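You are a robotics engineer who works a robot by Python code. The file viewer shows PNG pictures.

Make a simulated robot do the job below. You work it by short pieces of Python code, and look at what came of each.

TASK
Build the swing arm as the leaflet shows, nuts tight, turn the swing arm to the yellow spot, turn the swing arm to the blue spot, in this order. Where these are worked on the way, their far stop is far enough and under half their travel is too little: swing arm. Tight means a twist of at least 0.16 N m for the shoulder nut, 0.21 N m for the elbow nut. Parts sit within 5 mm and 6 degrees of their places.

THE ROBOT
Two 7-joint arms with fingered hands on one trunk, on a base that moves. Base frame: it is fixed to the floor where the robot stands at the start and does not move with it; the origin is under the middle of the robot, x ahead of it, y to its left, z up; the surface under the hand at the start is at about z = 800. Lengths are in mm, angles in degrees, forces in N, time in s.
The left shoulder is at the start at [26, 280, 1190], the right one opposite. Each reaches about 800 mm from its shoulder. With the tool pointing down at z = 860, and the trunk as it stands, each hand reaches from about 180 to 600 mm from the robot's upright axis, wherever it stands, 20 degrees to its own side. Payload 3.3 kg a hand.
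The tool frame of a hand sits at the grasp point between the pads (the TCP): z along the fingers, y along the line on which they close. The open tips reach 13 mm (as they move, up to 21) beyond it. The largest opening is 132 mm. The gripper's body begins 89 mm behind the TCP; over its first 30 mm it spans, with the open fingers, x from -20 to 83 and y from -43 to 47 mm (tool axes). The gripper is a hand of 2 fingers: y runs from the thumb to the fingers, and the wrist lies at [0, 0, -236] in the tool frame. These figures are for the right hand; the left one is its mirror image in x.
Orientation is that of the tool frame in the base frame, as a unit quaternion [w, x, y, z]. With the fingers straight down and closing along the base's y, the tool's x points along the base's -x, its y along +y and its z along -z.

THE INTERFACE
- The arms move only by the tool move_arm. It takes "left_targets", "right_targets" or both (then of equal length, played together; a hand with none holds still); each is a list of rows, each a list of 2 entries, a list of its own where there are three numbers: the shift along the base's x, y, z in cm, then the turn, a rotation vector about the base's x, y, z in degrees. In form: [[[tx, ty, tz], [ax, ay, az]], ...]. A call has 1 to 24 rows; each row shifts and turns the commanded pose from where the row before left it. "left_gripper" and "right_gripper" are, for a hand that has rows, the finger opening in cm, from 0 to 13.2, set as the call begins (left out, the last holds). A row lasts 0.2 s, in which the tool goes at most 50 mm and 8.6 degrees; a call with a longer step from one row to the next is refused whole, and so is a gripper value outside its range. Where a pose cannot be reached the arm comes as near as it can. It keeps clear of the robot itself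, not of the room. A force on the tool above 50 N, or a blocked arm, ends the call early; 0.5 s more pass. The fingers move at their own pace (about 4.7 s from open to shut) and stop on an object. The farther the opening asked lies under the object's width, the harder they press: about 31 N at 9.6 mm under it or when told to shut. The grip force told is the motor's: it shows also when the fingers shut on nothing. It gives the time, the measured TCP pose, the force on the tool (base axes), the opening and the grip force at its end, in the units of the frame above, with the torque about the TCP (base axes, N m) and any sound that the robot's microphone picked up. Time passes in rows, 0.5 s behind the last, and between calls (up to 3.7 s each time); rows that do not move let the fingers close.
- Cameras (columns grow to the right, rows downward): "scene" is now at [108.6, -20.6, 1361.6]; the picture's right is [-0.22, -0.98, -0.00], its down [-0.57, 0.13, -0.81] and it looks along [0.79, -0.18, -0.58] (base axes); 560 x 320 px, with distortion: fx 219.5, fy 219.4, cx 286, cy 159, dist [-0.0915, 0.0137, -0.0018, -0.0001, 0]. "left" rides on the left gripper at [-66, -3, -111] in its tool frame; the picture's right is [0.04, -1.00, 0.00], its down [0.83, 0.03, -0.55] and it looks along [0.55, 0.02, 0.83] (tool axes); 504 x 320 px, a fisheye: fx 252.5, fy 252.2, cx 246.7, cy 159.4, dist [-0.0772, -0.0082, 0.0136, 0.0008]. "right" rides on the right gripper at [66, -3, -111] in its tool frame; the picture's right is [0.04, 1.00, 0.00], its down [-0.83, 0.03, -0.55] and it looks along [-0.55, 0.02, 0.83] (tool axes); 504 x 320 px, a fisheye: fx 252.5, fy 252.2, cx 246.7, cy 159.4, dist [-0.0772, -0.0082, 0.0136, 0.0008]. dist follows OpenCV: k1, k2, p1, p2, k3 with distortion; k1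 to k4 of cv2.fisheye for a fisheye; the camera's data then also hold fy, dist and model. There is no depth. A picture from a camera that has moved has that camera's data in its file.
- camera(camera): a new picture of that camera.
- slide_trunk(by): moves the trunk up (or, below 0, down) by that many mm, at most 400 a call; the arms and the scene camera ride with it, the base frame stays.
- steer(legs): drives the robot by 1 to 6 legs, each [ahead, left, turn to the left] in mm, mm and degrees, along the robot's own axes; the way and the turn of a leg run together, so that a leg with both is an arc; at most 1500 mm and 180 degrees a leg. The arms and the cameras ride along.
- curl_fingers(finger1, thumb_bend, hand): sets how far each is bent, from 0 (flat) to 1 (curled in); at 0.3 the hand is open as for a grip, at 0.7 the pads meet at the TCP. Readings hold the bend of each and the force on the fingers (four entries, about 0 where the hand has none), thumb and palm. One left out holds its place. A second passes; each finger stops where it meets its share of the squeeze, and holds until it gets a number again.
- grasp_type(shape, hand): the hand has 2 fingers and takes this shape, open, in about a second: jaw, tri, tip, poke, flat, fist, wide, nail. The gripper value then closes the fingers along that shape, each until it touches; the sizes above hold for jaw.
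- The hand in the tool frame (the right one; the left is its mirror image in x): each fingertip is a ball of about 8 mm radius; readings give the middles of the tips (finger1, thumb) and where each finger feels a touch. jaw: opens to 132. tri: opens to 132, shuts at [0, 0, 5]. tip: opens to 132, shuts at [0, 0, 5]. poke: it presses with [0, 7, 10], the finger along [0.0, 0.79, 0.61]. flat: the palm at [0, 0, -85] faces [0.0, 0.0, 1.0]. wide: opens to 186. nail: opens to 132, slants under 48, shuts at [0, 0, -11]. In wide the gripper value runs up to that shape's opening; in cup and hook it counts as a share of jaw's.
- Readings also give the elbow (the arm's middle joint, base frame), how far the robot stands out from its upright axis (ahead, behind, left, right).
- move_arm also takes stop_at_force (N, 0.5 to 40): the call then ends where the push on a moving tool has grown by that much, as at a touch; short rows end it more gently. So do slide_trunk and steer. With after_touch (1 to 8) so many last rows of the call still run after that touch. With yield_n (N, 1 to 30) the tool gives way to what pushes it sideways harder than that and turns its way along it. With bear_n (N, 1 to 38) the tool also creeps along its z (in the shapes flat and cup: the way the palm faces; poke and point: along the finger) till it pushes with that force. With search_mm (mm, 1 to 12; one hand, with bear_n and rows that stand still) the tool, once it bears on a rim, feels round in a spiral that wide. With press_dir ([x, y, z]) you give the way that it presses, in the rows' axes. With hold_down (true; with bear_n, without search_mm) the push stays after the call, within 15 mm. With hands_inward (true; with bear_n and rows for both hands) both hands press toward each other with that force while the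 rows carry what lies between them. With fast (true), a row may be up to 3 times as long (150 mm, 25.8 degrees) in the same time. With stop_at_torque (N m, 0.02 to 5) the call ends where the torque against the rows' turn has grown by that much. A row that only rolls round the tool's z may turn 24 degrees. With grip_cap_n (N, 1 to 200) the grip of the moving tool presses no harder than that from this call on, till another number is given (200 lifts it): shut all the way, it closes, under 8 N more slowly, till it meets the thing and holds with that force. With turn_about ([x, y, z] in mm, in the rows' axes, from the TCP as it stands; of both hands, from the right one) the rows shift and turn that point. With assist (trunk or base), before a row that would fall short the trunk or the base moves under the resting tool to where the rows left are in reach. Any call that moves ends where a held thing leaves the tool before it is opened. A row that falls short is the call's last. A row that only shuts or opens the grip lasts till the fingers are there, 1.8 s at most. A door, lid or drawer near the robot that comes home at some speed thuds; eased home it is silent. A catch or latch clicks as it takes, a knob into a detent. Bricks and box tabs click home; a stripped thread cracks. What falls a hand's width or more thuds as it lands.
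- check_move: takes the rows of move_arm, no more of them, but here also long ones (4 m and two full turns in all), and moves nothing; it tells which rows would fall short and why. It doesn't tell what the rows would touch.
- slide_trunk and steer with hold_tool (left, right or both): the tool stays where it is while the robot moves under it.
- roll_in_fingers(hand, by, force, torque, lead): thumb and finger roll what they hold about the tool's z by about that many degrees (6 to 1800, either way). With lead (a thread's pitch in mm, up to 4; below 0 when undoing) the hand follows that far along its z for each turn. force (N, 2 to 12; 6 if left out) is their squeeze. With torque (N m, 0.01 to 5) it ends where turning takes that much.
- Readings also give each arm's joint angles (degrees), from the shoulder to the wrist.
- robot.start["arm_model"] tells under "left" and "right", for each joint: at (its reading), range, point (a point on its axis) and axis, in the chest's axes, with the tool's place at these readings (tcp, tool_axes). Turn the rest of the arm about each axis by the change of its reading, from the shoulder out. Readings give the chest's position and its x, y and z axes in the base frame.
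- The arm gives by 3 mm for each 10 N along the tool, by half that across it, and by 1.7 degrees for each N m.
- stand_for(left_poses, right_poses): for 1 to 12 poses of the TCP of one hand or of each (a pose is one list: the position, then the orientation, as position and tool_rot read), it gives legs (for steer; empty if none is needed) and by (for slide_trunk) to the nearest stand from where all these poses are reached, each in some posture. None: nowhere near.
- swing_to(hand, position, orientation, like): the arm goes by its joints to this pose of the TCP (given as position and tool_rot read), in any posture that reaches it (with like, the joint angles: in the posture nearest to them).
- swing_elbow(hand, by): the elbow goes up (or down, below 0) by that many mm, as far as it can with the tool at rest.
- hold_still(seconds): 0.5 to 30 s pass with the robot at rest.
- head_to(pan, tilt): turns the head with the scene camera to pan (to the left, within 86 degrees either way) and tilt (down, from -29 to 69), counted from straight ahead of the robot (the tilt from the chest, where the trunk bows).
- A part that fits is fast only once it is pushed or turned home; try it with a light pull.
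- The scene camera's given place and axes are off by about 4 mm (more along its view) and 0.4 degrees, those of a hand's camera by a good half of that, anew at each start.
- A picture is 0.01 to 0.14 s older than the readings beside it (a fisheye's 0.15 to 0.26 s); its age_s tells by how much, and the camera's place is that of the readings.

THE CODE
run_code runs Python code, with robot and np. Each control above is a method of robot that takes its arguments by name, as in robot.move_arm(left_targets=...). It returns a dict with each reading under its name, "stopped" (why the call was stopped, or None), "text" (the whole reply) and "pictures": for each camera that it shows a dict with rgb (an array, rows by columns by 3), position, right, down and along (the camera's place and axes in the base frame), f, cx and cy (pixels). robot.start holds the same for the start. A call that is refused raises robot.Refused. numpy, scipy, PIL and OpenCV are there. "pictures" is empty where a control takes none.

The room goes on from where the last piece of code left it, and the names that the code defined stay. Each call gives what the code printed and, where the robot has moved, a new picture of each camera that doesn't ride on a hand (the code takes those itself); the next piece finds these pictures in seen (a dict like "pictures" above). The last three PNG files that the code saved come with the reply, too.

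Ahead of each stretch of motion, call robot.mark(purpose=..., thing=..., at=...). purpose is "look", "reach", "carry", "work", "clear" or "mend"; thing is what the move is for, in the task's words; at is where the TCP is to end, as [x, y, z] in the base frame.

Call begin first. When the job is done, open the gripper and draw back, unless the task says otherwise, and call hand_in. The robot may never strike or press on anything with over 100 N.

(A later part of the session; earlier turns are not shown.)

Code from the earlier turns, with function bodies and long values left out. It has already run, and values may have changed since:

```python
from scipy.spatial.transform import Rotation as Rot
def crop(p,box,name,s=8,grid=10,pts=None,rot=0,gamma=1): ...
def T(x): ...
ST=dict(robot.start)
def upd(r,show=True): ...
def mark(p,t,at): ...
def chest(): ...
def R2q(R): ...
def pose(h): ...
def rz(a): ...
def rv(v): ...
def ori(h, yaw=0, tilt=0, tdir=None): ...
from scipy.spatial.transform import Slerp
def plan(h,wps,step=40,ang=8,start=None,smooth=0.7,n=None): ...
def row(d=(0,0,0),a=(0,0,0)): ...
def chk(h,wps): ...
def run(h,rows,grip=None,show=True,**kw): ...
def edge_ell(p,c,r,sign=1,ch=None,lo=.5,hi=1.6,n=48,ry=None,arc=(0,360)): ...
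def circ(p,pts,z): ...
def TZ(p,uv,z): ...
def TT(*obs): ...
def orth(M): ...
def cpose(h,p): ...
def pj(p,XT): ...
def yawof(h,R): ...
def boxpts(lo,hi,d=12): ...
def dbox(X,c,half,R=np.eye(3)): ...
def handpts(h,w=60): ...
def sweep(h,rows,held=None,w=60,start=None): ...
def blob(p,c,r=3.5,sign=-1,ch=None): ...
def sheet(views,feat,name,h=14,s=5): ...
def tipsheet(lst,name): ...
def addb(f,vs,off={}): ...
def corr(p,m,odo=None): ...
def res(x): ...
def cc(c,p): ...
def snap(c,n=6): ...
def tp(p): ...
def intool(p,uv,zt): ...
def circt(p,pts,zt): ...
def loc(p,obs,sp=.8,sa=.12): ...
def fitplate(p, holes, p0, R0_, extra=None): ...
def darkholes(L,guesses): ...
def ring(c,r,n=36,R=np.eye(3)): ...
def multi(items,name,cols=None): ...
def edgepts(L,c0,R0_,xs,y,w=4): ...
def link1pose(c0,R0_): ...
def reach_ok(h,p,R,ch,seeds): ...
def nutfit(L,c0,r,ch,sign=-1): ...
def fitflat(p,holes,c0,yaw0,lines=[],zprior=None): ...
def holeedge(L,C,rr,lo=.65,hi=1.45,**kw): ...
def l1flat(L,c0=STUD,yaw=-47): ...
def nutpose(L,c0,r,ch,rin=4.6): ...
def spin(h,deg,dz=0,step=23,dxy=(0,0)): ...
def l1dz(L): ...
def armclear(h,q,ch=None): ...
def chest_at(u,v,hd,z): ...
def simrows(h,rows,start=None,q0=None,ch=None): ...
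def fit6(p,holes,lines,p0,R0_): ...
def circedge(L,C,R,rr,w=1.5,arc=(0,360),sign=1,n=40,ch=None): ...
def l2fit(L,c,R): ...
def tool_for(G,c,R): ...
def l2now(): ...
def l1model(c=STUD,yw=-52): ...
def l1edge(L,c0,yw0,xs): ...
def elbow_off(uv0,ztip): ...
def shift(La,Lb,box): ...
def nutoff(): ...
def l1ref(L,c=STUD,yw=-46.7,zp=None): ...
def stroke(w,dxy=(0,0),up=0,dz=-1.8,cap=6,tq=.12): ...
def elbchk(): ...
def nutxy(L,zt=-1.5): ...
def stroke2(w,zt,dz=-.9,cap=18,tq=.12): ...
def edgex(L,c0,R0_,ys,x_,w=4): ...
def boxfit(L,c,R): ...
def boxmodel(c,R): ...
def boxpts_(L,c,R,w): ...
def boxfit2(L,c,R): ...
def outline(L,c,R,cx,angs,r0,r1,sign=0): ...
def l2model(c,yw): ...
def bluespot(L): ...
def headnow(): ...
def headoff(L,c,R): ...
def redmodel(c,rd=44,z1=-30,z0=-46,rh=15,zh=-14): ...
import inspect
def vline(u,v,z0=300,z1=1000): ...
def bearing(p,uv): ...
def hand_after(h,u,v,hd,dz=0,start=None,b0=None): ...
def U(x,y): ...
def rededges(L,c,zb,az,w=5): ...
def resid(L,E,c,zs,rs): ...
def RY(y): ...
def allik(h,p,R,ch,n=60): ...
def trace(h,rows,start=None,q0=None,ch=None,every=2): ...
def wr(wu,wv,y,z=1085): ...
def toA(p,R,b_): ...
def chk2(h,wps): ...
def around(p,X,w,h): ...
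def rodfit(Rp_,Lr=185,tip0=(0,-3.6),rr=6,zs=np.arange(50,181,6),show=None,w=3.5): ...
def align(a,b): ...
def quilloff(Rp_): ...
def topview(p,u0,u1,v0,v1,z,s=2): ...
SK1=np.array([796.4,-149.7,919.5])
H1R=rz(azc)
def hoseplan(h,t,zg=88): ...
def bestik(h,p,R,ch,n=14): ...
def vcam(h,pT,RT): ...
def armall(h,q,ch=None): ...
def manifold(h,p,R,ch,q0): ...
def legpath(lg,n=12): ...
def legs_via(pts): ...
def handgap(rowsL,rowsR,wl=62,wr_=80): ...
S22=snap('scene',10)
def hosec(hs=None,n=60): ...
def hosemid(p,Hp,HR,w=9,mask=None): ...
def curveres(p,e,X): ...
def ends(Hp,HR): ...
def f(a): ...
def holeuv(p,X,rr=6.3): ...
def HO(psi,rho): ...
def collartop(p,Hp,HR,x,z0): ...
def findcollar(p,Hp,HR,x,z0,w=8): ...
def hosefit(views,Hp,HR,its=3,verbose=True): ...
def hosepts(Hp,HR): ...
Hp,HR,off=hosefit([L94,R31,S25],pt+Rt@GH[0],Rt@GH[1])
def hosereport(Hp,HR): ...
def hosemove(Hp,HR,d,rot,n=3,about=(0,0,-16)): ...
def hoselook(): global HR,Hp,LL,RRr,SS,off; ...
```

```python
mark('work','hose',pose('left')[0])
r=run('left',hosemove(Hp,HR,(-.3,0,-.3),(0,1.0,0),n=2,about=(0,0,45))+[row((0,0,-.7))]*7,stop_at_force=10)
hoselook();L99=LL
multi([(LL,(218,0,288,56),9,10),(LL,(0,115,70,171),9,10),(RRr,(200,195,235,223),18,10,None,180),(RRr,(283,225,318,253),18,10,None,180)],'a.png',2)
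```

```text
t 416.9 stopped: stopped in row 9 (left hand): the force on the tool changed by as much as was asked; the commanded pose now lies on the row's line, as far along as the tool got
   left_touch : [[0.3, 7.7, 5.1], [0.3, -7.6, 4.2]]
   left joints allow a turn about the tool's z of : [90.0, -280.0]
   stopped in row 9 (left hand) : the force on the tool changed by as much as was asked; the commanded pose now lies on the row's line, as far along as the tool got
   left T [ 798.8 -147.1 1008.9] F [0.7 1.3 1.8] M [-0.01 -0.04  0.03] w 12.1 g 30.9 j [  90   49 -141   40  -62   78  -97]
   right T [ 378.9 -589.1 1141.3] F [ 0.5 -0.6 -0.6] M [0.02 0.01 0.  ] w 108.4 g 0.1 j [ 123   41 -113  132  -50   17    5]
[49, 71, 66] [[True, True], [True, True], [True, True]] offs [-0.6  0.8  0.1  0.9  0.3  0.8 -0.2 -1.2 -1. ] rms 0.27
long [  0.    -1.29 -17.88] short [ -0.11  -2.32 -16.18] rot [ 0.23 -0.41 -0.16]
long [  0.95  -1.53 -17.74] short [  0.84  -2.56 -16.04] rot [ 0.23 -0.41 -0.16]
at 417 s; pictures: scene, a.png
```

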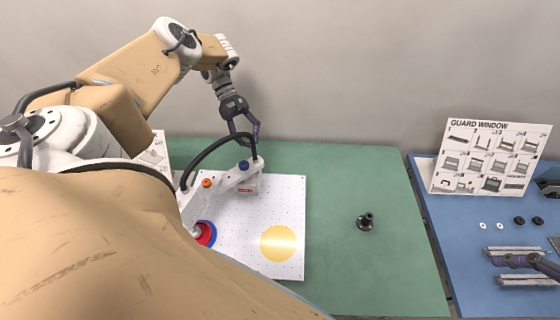

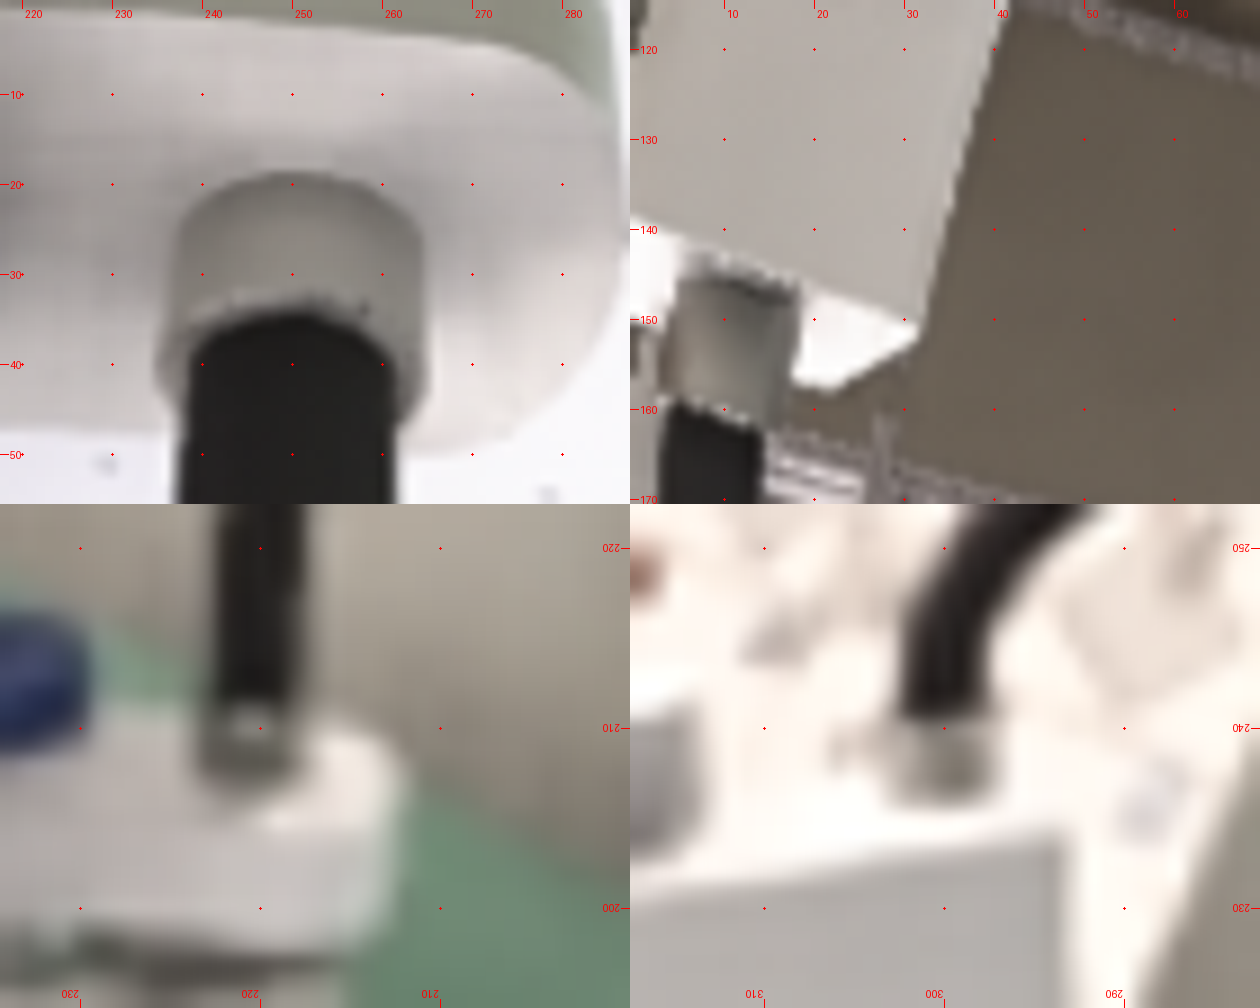

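```python
ey=circedge(S22,np.array([557,-243,811.5]),np.eye(3),58,w=9,sign=1,ch=[0,0,1],arc=(60,330));YEL=circ(S22,ey,811.5)
ey=circedge(SS,np.array([557,-243,811.5]),np.eye(3),58,w=9,sign=1,ch=[0,0,1]);Y2_=circ(SS,ey,811.5);print(YEL,Y2_)
PV=np.array([765.6,-116.8]);YEL=(YEL[:2]+Y2_[:2])/2
az=lambda p:np.degrees(np.arctan2(*(np.array(p[:2])-PV)[::-1]))%360
print(az(YEL),az((562,11.3)),np.linalg.norm(YEL-PV),np.linalg.norm(np.array((562,11.3))-PV))
p0,R0_=pose('left');HP=SK1+hosec()@H1R.T
out=p0-R0_[:,2]*45+H1R@[0,-12,0]
gh=np.array([562,11.5,972])+rz(-17)@[8,0,0];Rg=ori('left',-17)
def swingpose(a,g0=None,R0=None):
    g0=gh if g0 is None else g0;R0=Rg if R0 is None else R0;c=np.array([*PV,0]);return c+rz(a)@(g0-c),rz(a)@R0
def hoseclear(rows,start,w):
    a,Ra=start;X=handpts('left',w);o=[]
    for x in rows:
        a=a+T(np.array(x[0])*10);Ra=rv(T(x[1]))@Ra;o.append(int(np.linalg.norm((a+X@Ra.T)[:,None]-HP[None],axis=2).min()-7))
    return o
rows0=plan('left',[(out,R0_)],step=18);print(hoseclear(rows0,(p0,R0_),60));q=simrows('left',rows0)
dz=115;ch=chest();ch=(ch[0]+[0,0,dz],ch[1]);s1=(out+[0,0,dz],R0_)
Rm=Slerp([0,1],Rot.from_matrix([R0_,Rg]))(.6).as_matrix()
w_=[((680,10,1140),Rm),(gh+[0,0,105],Rg),(gh,Rg)]
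rows=plan('left',w_,start=s1);print(hoseclear(rows,s1,75));sweep('left',rows,w=75,start=s1);q=trace('left',rows,s1,q,ch,3)
sw=[swingpose(a) for a in np.linspace(0,63,10)[1:]]
q=trace('left',plan('left',sw,start=(gh,Rg)),(gh,Rg),q,ch,2)
print(chk2('left',[(out,R0_)]+[(np.array(p)-[0,0,dz],R) for p,R in w_+sw+sw[-2::-1]+[(gh,Rg)]]))
```

```text
[ 561.71 -244.97   58.51] [ 561.5  -244.35   58.6 ]
212.0789263786789 147.82292942816008 240.755382594436 240.54639885061678
[22, 25, 30]
q end [  96.   51. -146.   39.  -65.   79. -100.] max err 9.4 arm clear 215
[65, 60, 57, 54, 52, 51, 51, 51, 50, 44, 37, 34, 35, 38, 41, 41, 42, 19]
18 rows {('hand', 'wall'): (76, 0), ('hand', 'leaflet'): (93, 8), ('hand', 'quill'): (20, 17), ('hand', 'head'): (11, 16), ('hand', 'link2'): (15, 17), ('hand', 'link1'): (74, 17), ('hand', 'estud'): (88, 17)}
0 [ 812. -103. 1156.] [  96   53 -146   40  -69   78  -99] 2.1 [ 711.  -19. 1463.]
3 [ 763.  -62. 1150.] [ 108   84 -124   77  -75   38  -67] 0.0 [ 645.  114. 1467.]
6 [ 715.  -20. 1144.] [ 113  105 -114  101  -82   18  -41] 0.0 [ 567.  175. 1435.]
9 [ 665.    9. 1131.] [ 107  118 -107  120  -83    6  -13] 0.0 [ 506.  199. 1425.]
12 [ 611.    9. 1100.] [ 105  122 -116  138  -81  -11   21] 0.0 [ 486.  204. 1419.]
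15 [ 571.    9. 1047.] [  96  110 -136  139  -62  -31   43] 0.0 [ 535.  191. 1438.]
17 [570.   9. 972.] [  74   88 -146  125  -22  -34   35] 0.0 [ 618.  139. 1436.]
0 [555. -19. 972.] [  72   80 -145  128  -21  -40   51] 0.0 [ 641.  113. 1423.]
2 [537. -80. 972.] [  70   63 -141  131  -31  -47   91] 0.0 [ 683.   37. 1393.]
4 [ 536. -144.  972.] [  72   45 -135  129  -45  -45  132] 0.0 [ 702.  -52. 1377.]
6 [ 551. -205.  972.] [  74   35 -129  122  -53  -36  156] 0.0 [ 703. -107. 1380.]
7 [ 564. -234.  972.] [  75   32 -126  117  -55  -31  164] 0.0 [ 701. -124. 1382.]
left hand would fall short: row 1, 3 (row 1: joint 3 at its end (1 is at the shoulder); short by 34.0 mm and 0.0 degrees; another posture of the arm reaches the last pose; with assist the robot looks for a place from whi
at 417 s; pictures: scene
```

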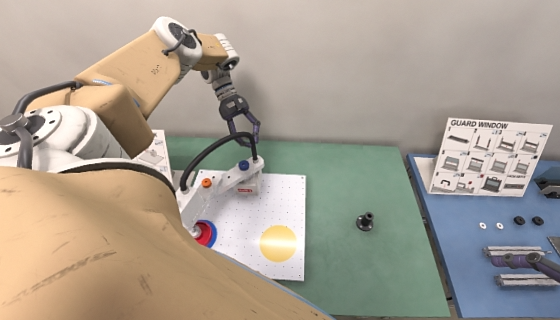

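```python
Ro=rv(H1R@[-14,0,0])@R0_
if Ro[2,2]>R0_[2,2]: Ro=rv(H1R@[14,0,0])@R0_
out=p0+H1R@[6,-40,18]
rows0=plan('left',[(out,Ro)],n=4);print(hoseclear(rows0,(p0,R0_),60));q=simrows('left',rows0)
s1=(out+[0,0,dz],Ro);Rm=Slerp([0,1],Rot.from_matrix([Ro,Rg]))(.6).as_matrix()
w_=[((685,10,1135),Rm),(gh+[4,0,95],Rg),(gh+[0,0,50],Rg),(gh,Rg)]
rows=plan('left',w_,start=s1);print(hoseclear(rows,s1,80));sweep('left',rows,w=80,start=s1);q=trace('left',rows,s1,q,ch,3)
print(chk2('left',[(out,Ro)]+[(np.array(p)-[0,0,dz],R) for p,R in w_+sw+sw[-2::-1]+[(gh,Rg)]]))
```

```text
[20, 20, 23, 30]
q end [ 100.   54. -136.   49.  -73.   55.  -97.] max err 0.0 arm clear 219
[51, 47, 45, 43, 41, 41, 42, 43, 40, 32, 26, 26, 31, 37, 40, 43, 19]
17 rows {('hand', 'wall'): (103, 0), ('hand', 'leaflet'): (87, 8), ('hand', 'quill'): (20, 16), ('hand', 'head'): (14, 15), ('hand', 'link2'): (17, 16), ('hand', 'link1'): (75, 16), ('hand', 'estud'): (89, 16)}
0 [ 803.  -98. 1141.] [ 104   64 -129   63  -73   43  -85] 0.0 [ 696.   29. 1483.]
3 [ 757.  -56. 1139.] [ 111   86 -122   90  -76   23  -56] 0.0 [ 637.  122. 1467.]
6 [ 712.  -14. 1136.] [ 111  104 -113  108  -83   10  -31] 0.0 [ 574.  172. 1440.]
9 [ 661.   10. 1120.] [ 104  114 -109  125  -82   -1   -3] 0.0 [ 523.  195. 1433.]
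12 [ 604.    9. 1085.] [ 102  117 -121  139  -77  -17   30] 0.0 [ 509.  199. 1428.]
15 [ 570.    9. 1011.] [  91  102 -146  132  -43  -34   37] 0.0 [ 568.  175. 1442.]
16 [570.   9. 972.] [  74   88 -146  125  -22  -34   35] 0.0 [ 618.  139. 1436.]
every row is in reach
at 417 s; pictures: scene
```

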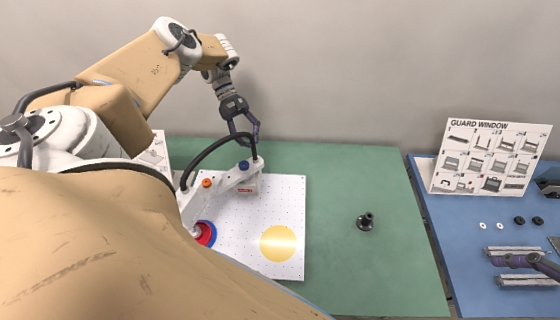

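```python
mark('clear','hose',out+[0,0,dz])
r=run('left',[row()]*5+rows0,grip=58)
L100=snap('left',6)
r=upd(robot.slide_trunk(by=dz));print(ST['chest position'])
```

```text
t 420.0 stopped: None
   left joints allow a turn about the tool's z of : [80.0, -280.0]
   left T [ 818.8 -110.4 1025.4] F [ 0.7  0.1 -0.2] M [ 0.01 -0.01 -0.01] w 58.2 g 0.0 j [ 100   55 -134   49  -74   54  -98]
   right T [ 378.9 -589.1 1141.4] F [-0.1 -0.3 -0.3] M [0.01 0.02 0.  ] w 108.4 g 0.1 j [ 123   41 -113  132  -50   17    5]
t 422.0 stopped: None
   left T [ 816.5 -111.7 1141.8] F [0.2 0.9 0.2] M [0.04 0.   0.  ] w 58.2 g 0.0 j [ 100   55 -134   51  -73   53  -97]
   right T [ 380.5 -588.8 1256.1] F [-0.8  0.2 -0.5] M [-0.04  0.02  0.03] w 108.4 g 0.0 j [ 97  43 -78 131 -77  15   3]
[159.3, -339.3, 1465.1]
at 422 s; pictures: scene
```

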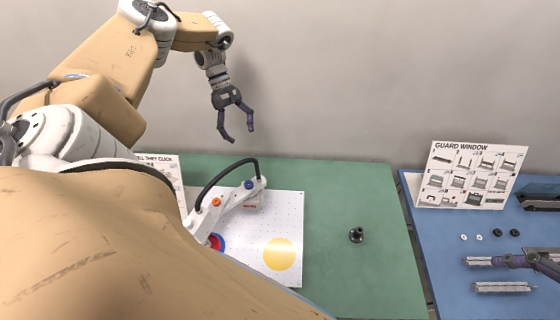

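```python
L101=snap('left',8);R32=snap('right',10);S26=snap('scene',12)
PP=hosepts(SK1,H1R)[::2]
multi([(R32,(190,130,340,250),6,10,pj(R32,PP),180),(S26,(170,130,310,260),6,10,pj(S26,PP))],'a.png')
multi([(L100,(0,0,504,320),2,0),(L101,(0,0,504,320),2,0)],'b.png',1)
```

```text
at 422 s; pictures: a.png, b.png
```

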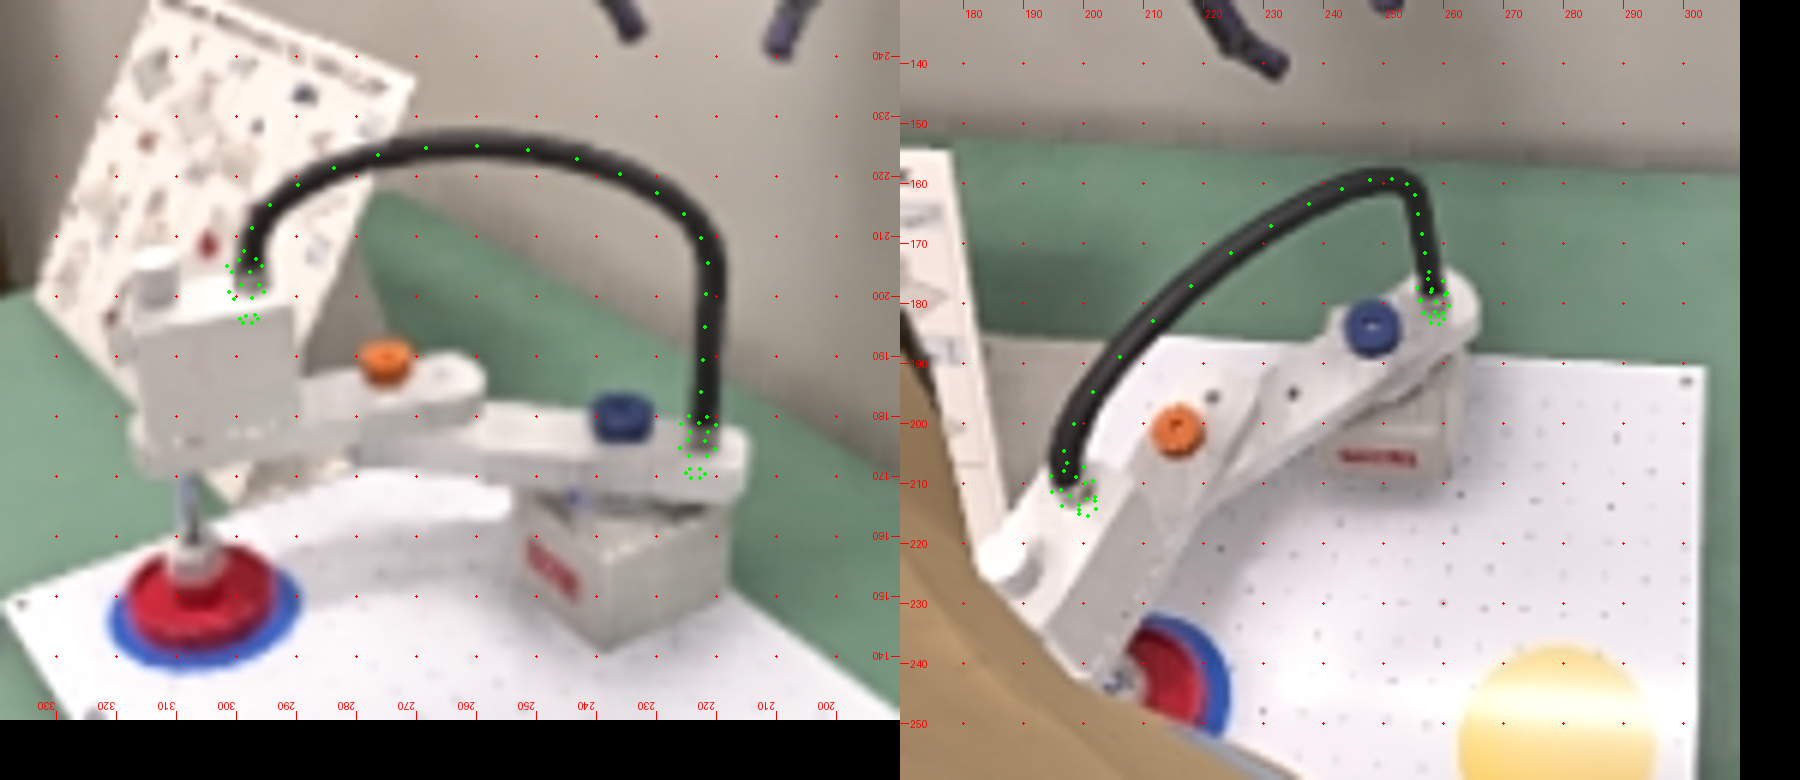

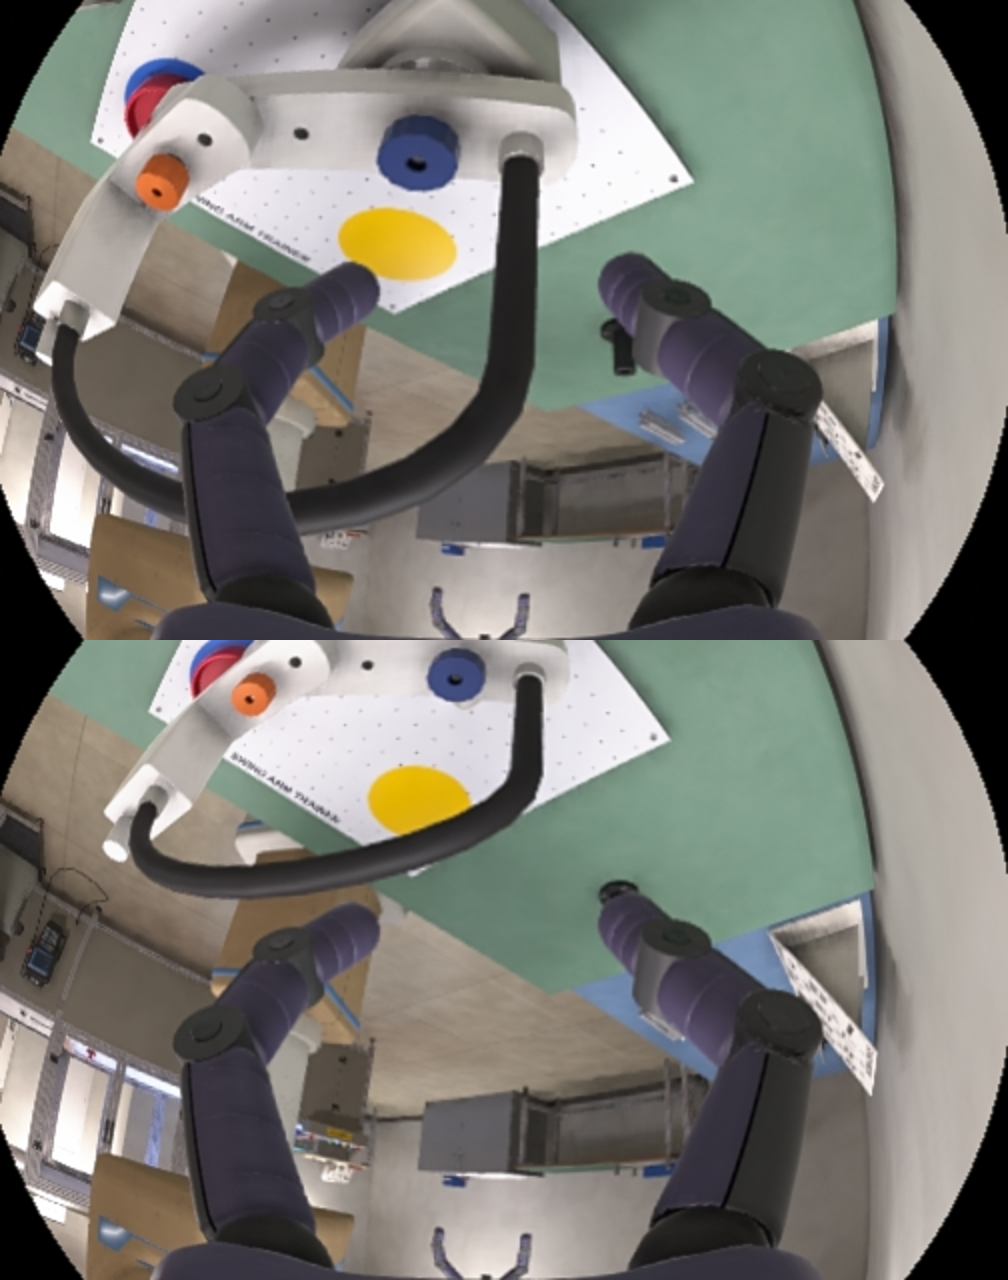

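```python
p0,R0_=pose('left');Rm=Slerp([0,1],Rot.from_matrix([R0_,Rg]))(.6).as_matrix()
gh=np.array([562,11.5,972])+rz(-17)@[5,0,0]
w_=[((680,15,1140),Rm),(gh+[6,2,105],Rg),(gh+[0,0,55],Rg),(gh,Rg)]
rows=plan('left',w_,step=36)+[row()]*2;print(hoseclear(rows,(p0,R0_),80));sweep('left',rows,w=80)
t_=robot.check_move(left_targets=rows)['text'];print(t_)
mark('reach','swing arm',gh)
if t_.startswith('every'):
    r=run('left',rows,grip=80)
    L102=snap('left',6);R33=snap('right',8)
    multi([(L102,(0,0,504,320),2,0),(R33,(230,130,380,290),4,0,None,180)],'a.png')
```

```text
[50, 47, 46, 44, 44, 45, 46, 48, 48, 42, 35, 32, 34, 38, 40, 43, 42, 22, 22, 22]
20 rows {('hand', 'wall'): (106, 0), ('hand', 'leaflet'): (88, 8), ('hand', 'quill'): (20, 17), ('hand', 'head'): (14, 16), ('hand', 'link2'): (17, 17), ('hand', 'link1'): (77, 17), ('hand', 'estud'): (92, 17)}
every row is in reach
left fingertips at the last pose, as now bent (base frame): [[534.0, -162.0, 967.0], [573.0, -98.0, 967.0]]
t 426.9 stopped: None
   left_mean force : [-0.04, -0.1, -0.65]
   right_mean force : [-0.04, -0.1, 0.01]
   left joints allow a turn about the tool's z of : [200.0, -130.0]
   left T [569.5  10.9 973.8] F [ 0.5 -0.6  0.3] M [ 0.   -0.04  0.  ] w 78.7 g 0.1 j [  62   89 -133  125  -23  -33   34]
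   right T [ 377.9 -588.7 1257.6] F [-0.1 -0.2 -0.2] M [-0.02  0.03  0.  ] w 108.4 g 0.0 j [ 97  43 -78 130 -77  15   3]
at 427 s; pictures: scene
```

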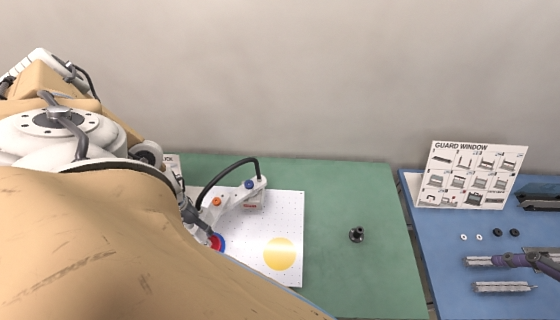

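```python
pt,Rt=tp(L102);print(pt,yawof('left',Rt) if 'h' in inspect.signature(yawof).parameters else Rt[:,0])
hb=np.array([[562,11.5,z]+rz(-17)@[-18,y,0] for z in np.arange(940,1010,10) for y in(-24.5,24.5)])
crop(L102,(0,0,504,320),'a.png',3,0,pj(L102,hb));crop(R33,(200,120,380,290),'b.png',5,0,None,180)
```

```text
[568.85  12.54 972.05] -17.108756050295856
at 427 s; pictures: a.png, b.png
```

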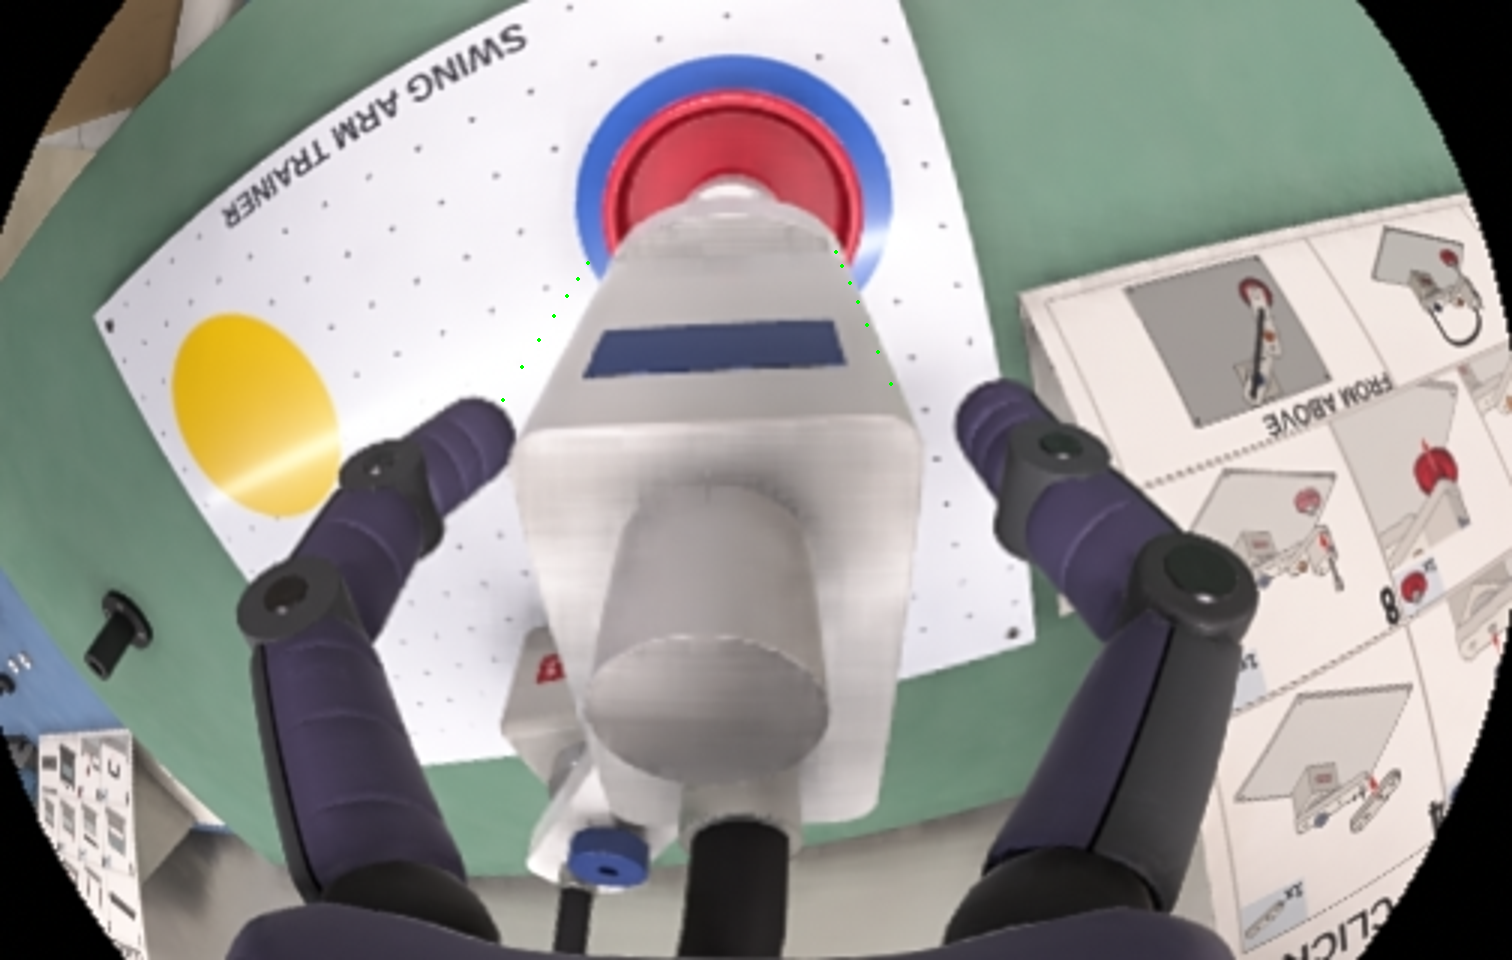

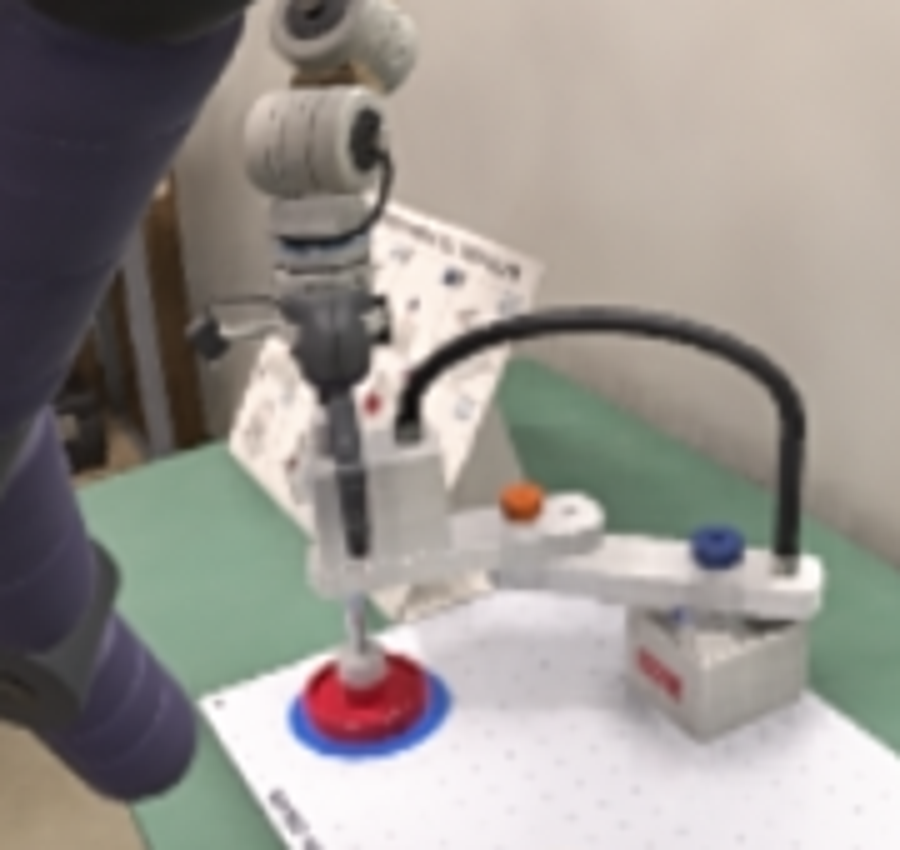

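```python
G0=(pose('left')[0]+pt)/2;RG0=pose('left')[1]
def arc(angs): 
    return [row(swingpose(b,G0)[0]-swingpose(a,G0)[0],(0,0,b-a)) for a,b in zip(angs[:-1],angs[1:])]
print(robot.check_move(left_targets=arc(np.linspace(0,65,22)))['text'])
mark('work','swing arm',swingpose(64.8,G0)[0])
r=run('left',[row()]*2+arc([0,.7,1.7,2.9,4.1,5.3,6.5,7.7]),grip=54,stop_at_force=10)
L103=snap('left',6);crop(L103,(0,0,504,320),'a.png',2,0)
```

```text
every row is in reach
left fingertips at the last pose, as now bent (base frame): [[515.0, -414.0, 967.0], [461.0, -333.0, 967.0]]
t 429.5 stopped: None
   left_touch : [None, [-0.8, -27.7, 5.2]]
   left joints allow a turn about the tool's z of : [220.0, -120.0]
   left T [551.7 -16.5 972.5] F [0.6 1.1 0.1] M [-0.03 -0.01  0.  ] w 53.4 g 0.0 j [  49   84 -120  129  -25  -40   48]
   right T [ 378.3 -588.9 1257.5] F [ 0.7  0.7 -0.5] M [-0.   -0.02  0.02] w 108.4 g 0.0 j [ 97  43 -78 130 -77  15   3]
at 430 s; pictures: scene, a.png
```

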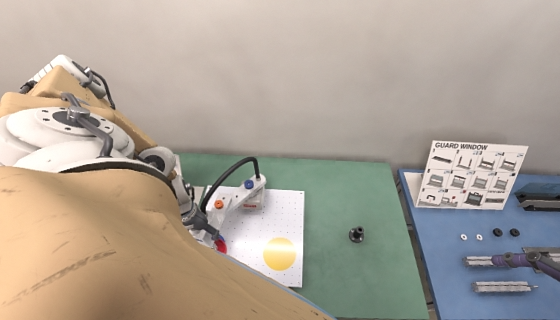

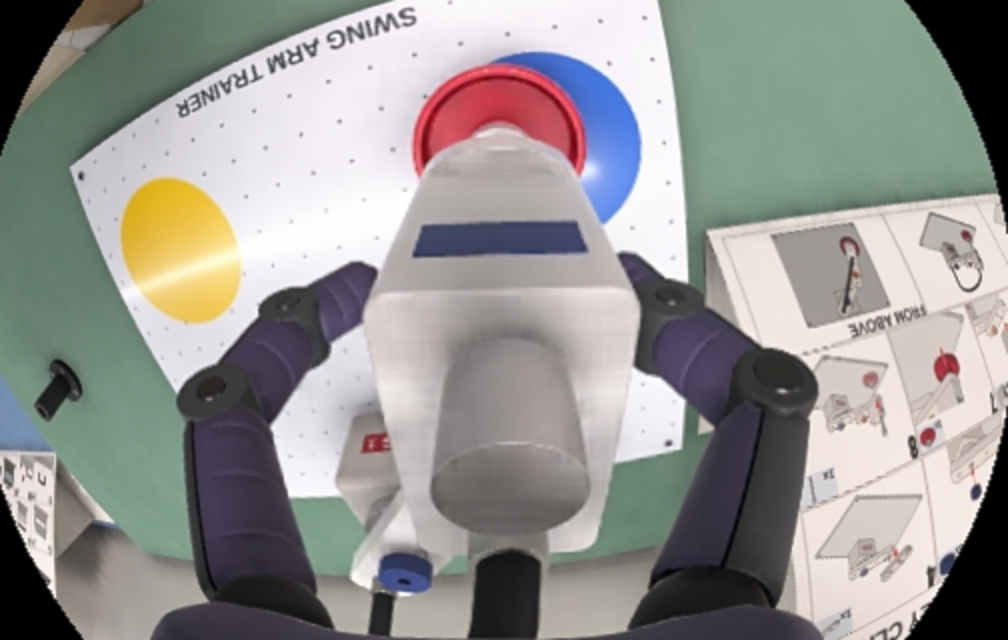

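```python
r=run('left',arc([7.7,9.5]+list(np.linspace(12,54,15))+[56.3,58]))
if not r['stopped']: r=run('left',arc(np.linspace(58,65.2,8))+[row()]*3,stop_at_force=6)
L104=snap('left',6);S27=snap('scene',10);R34=snap('right',8)
crop(L104,(0,0,504,320),'a.png',3,0)
multi([(S27,(190,130,350,300),5,0),(R34,(190,70,350,240),5,0,None,180)],'b.png')
```

```text
t 433.6 stopped: None
   left_touch : [None, [0.2, -27.6, 5.3]]
   left joints allow a turn about the tool's z of : [330.0, -20.0]
   left T [ 549.9 -216.7  973.4] F [-0.7  0.7  0.8] M [-0.02 -0.01 -0.01] w 53.6 g 0.0 j [  61   40 -109  121  -67  -37  155]
   right T [ 379.6 -589.9 1256.1] F [-0.   0.5  0.4] M [-0.03  0.01  0.01] w 108.4 g 0.1 j [ 97  43 -78 130 -77  15   3]
t 436.4 stopped: None
   left_mean force : [-0.57, 0.79, -0.12]
   left_touch : [None, [-1.0, -28.1, 4.6]]
   right_mean force : [-0.19, 0.0, 0.1]
   left joints allow a turn about the tool's z of : [340.0, -10.0]
   left T [ 565.4 -242.6  972.3] F [-0.8  0.4  1. ] M [ 0.02  0.01 -0.01] w 53.7 g 0.0 j [  64   37 -108  115  -67  -33  161]
   right T [ 379.4 -590.  1256.1] F [0.6 0.9 0.3] M [-0.05  0.02 -0.01] w 108.4 g 0.0 j [ 97  43 -78 130 -77  15   3]
at 436 s; pictures: scene, a.png, b.png
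```

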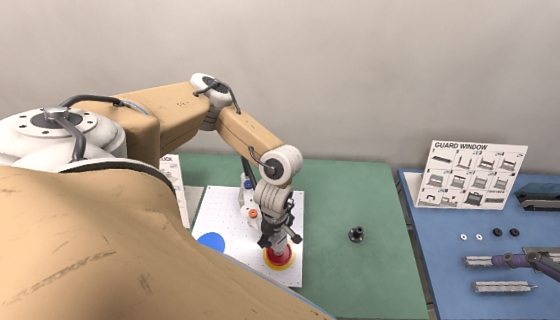

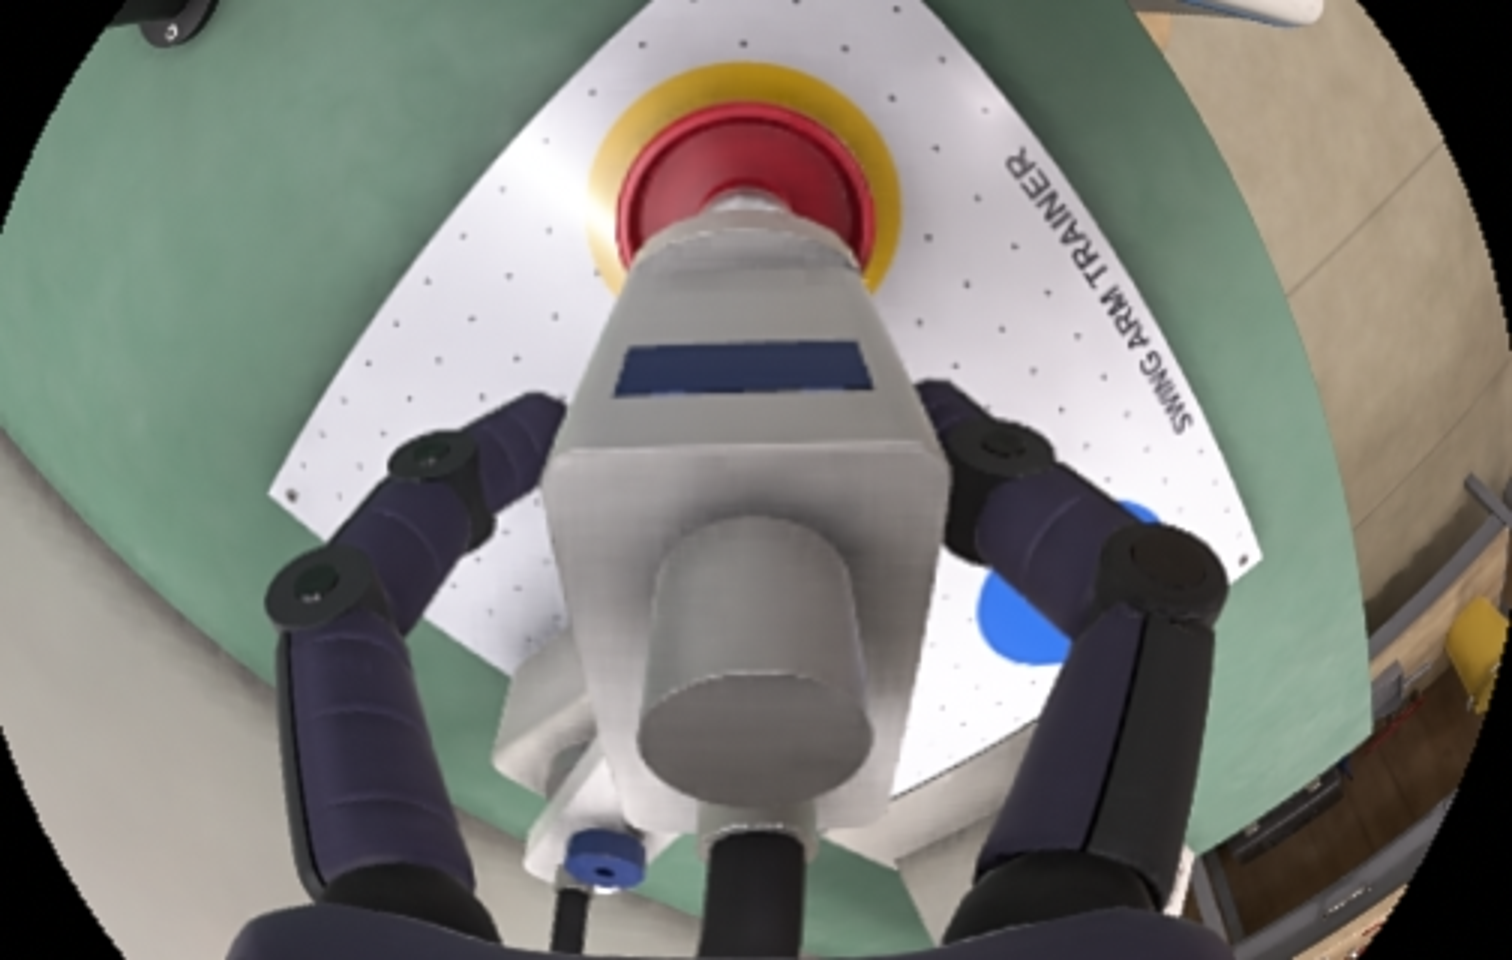

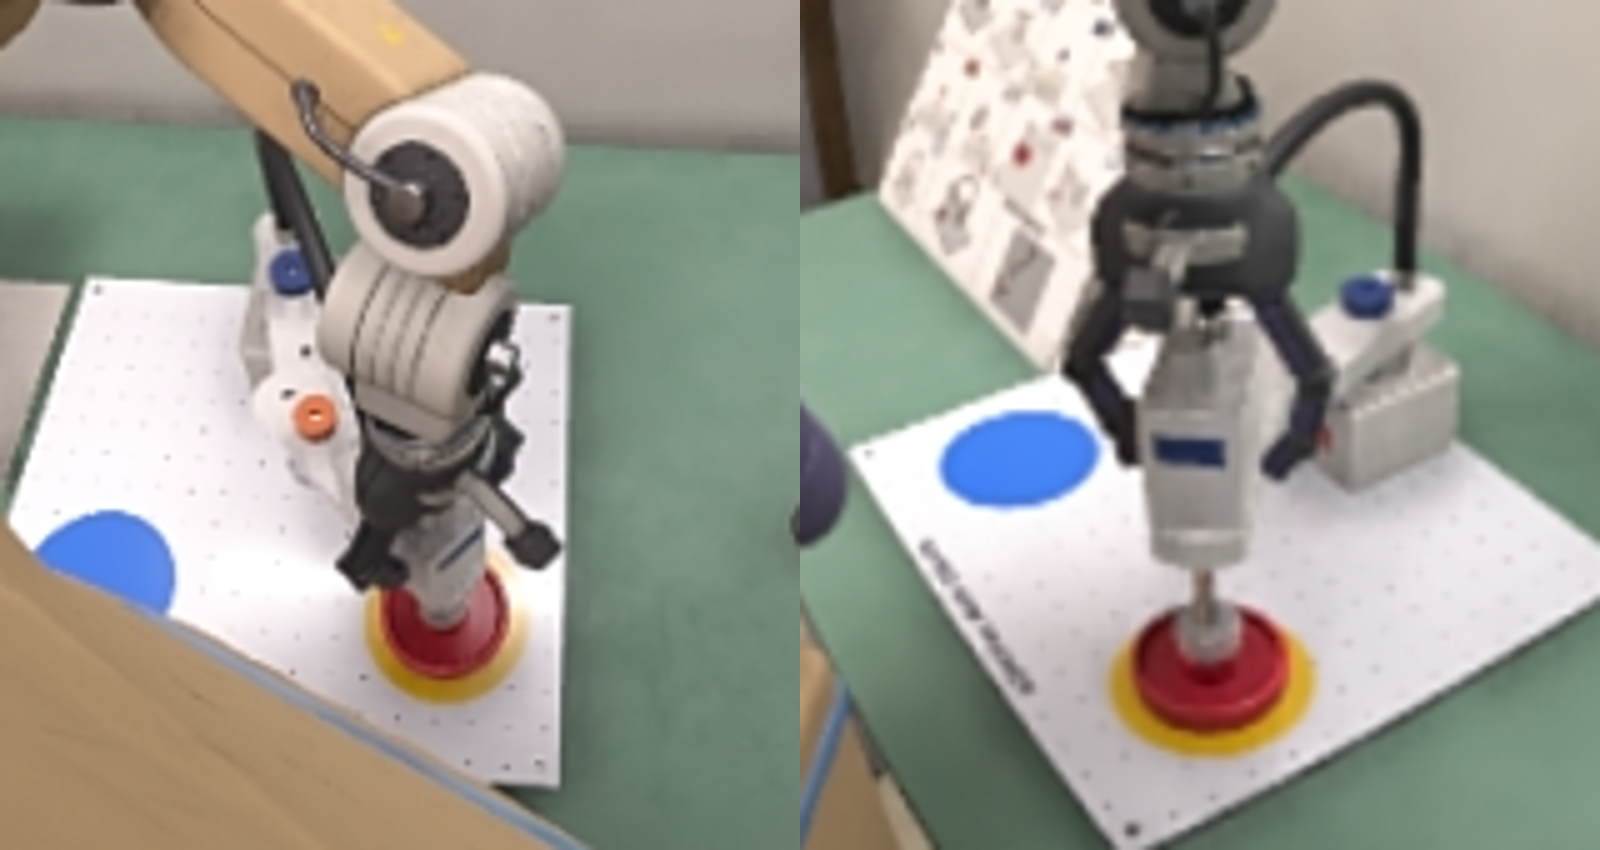

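```python
mark('work','swing arm',swingpose(-.6,G0)[0])
rows=arc([65.2,64.6])+[row()]*3+arc([64.6,63.5,61.6]+list(np.linspace(59,8,16))+[5.8,4.2]);print(len(rows))
r=run('left',rows)
if not r['stopped']: r=run('left',arc(np.linspace(4.2,-.6,6))+[row()]*3,stop_at_force=6)
L105=snap('left',6);R35=snap('right',8)
def spotoff(L,c,ch,sg):
    c=np.array(c,float);I=rz(yawof('left',tp(L)[1]))
    a=circ(L,circedge(L,np.array([*c,811.5]),I,58,w=7,arc=(85,275),sign=sg,ch=ch),811.5);b=circ(L,circedge(L,np.array([*c,826]),I,44.5,w=6,arc=(85,275),sign=-1,ch=[1,-1,0]),826);return a,b,(I.T@[*(b-a)[:2],0])[:2]
print(spotoff(L102,(562,11.3),[1,0,0],1));print(spotoff(L104,YEL,[0,0,1],1));print(spotoff(L105,(562,11.3),[1,0,0],1))
crop(L105,(0,0,504,320),'a.png',3,0)
```

```text
24
t 441.7 stopped: None
   left_touch : [[0.2, 27.2, 6.2], None]
   left joints allow a turn about the tool's z of : [210.0, -130.0]
   left T [559.5  -3.5 972.9] F [-1.4 -0.2  1.4] M [-0.04  0.01 -0.02] w 53.2 g 0.1 j [  46   87 -117  127  -24  -37   42]
   right T [ 378.8 -588.1 1255.5] F [0.4 0.8 0. ] M [-0.01  0.01  0.02] w 108.4 g 0.1 j [ 97  43 -78 130 -77  15   3]
t 443.6 stopped: None
   left_mean force : [-0.18, -0.57, -0.23]
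   left_touch : [[0.1, 27.6, 4.4], None]
   right_mean force : [0.12, -0.1, 0.06]
   left joints allow a turn about the tool's z of : [200.0, -140.0]
   left T [569.2  12.7 972.3] F [-0.8 -0.7  0.4] M [0.   0.   0.02] w 53.5 g 0.0 j [  46   90 -116  125  -24  -32   34]
   right T [ 378.9 -587.9 1255.6] F [-0.1 -0.8 -0.5] M [-0.01  0.03  0.  ] w 108.4 g 0.0 j [ 97  43 -78 130 -77  15   3]
(array([562.62,  13.59,  58.35]), array([562.16,  13.57,  45.38]), array([-0.43, -0.15]))
(array([ 561.01, -243.83,   58.36]), array([ 561.78, -242.36,   45.45]), array([1.61, 0.4 ]))
(array([561.36,  12.13,  58.45]), array([560.36,  11.82,  45.53]), array([-0.87, -0.59]))
at 444 s; pictures: scene, a.png
```

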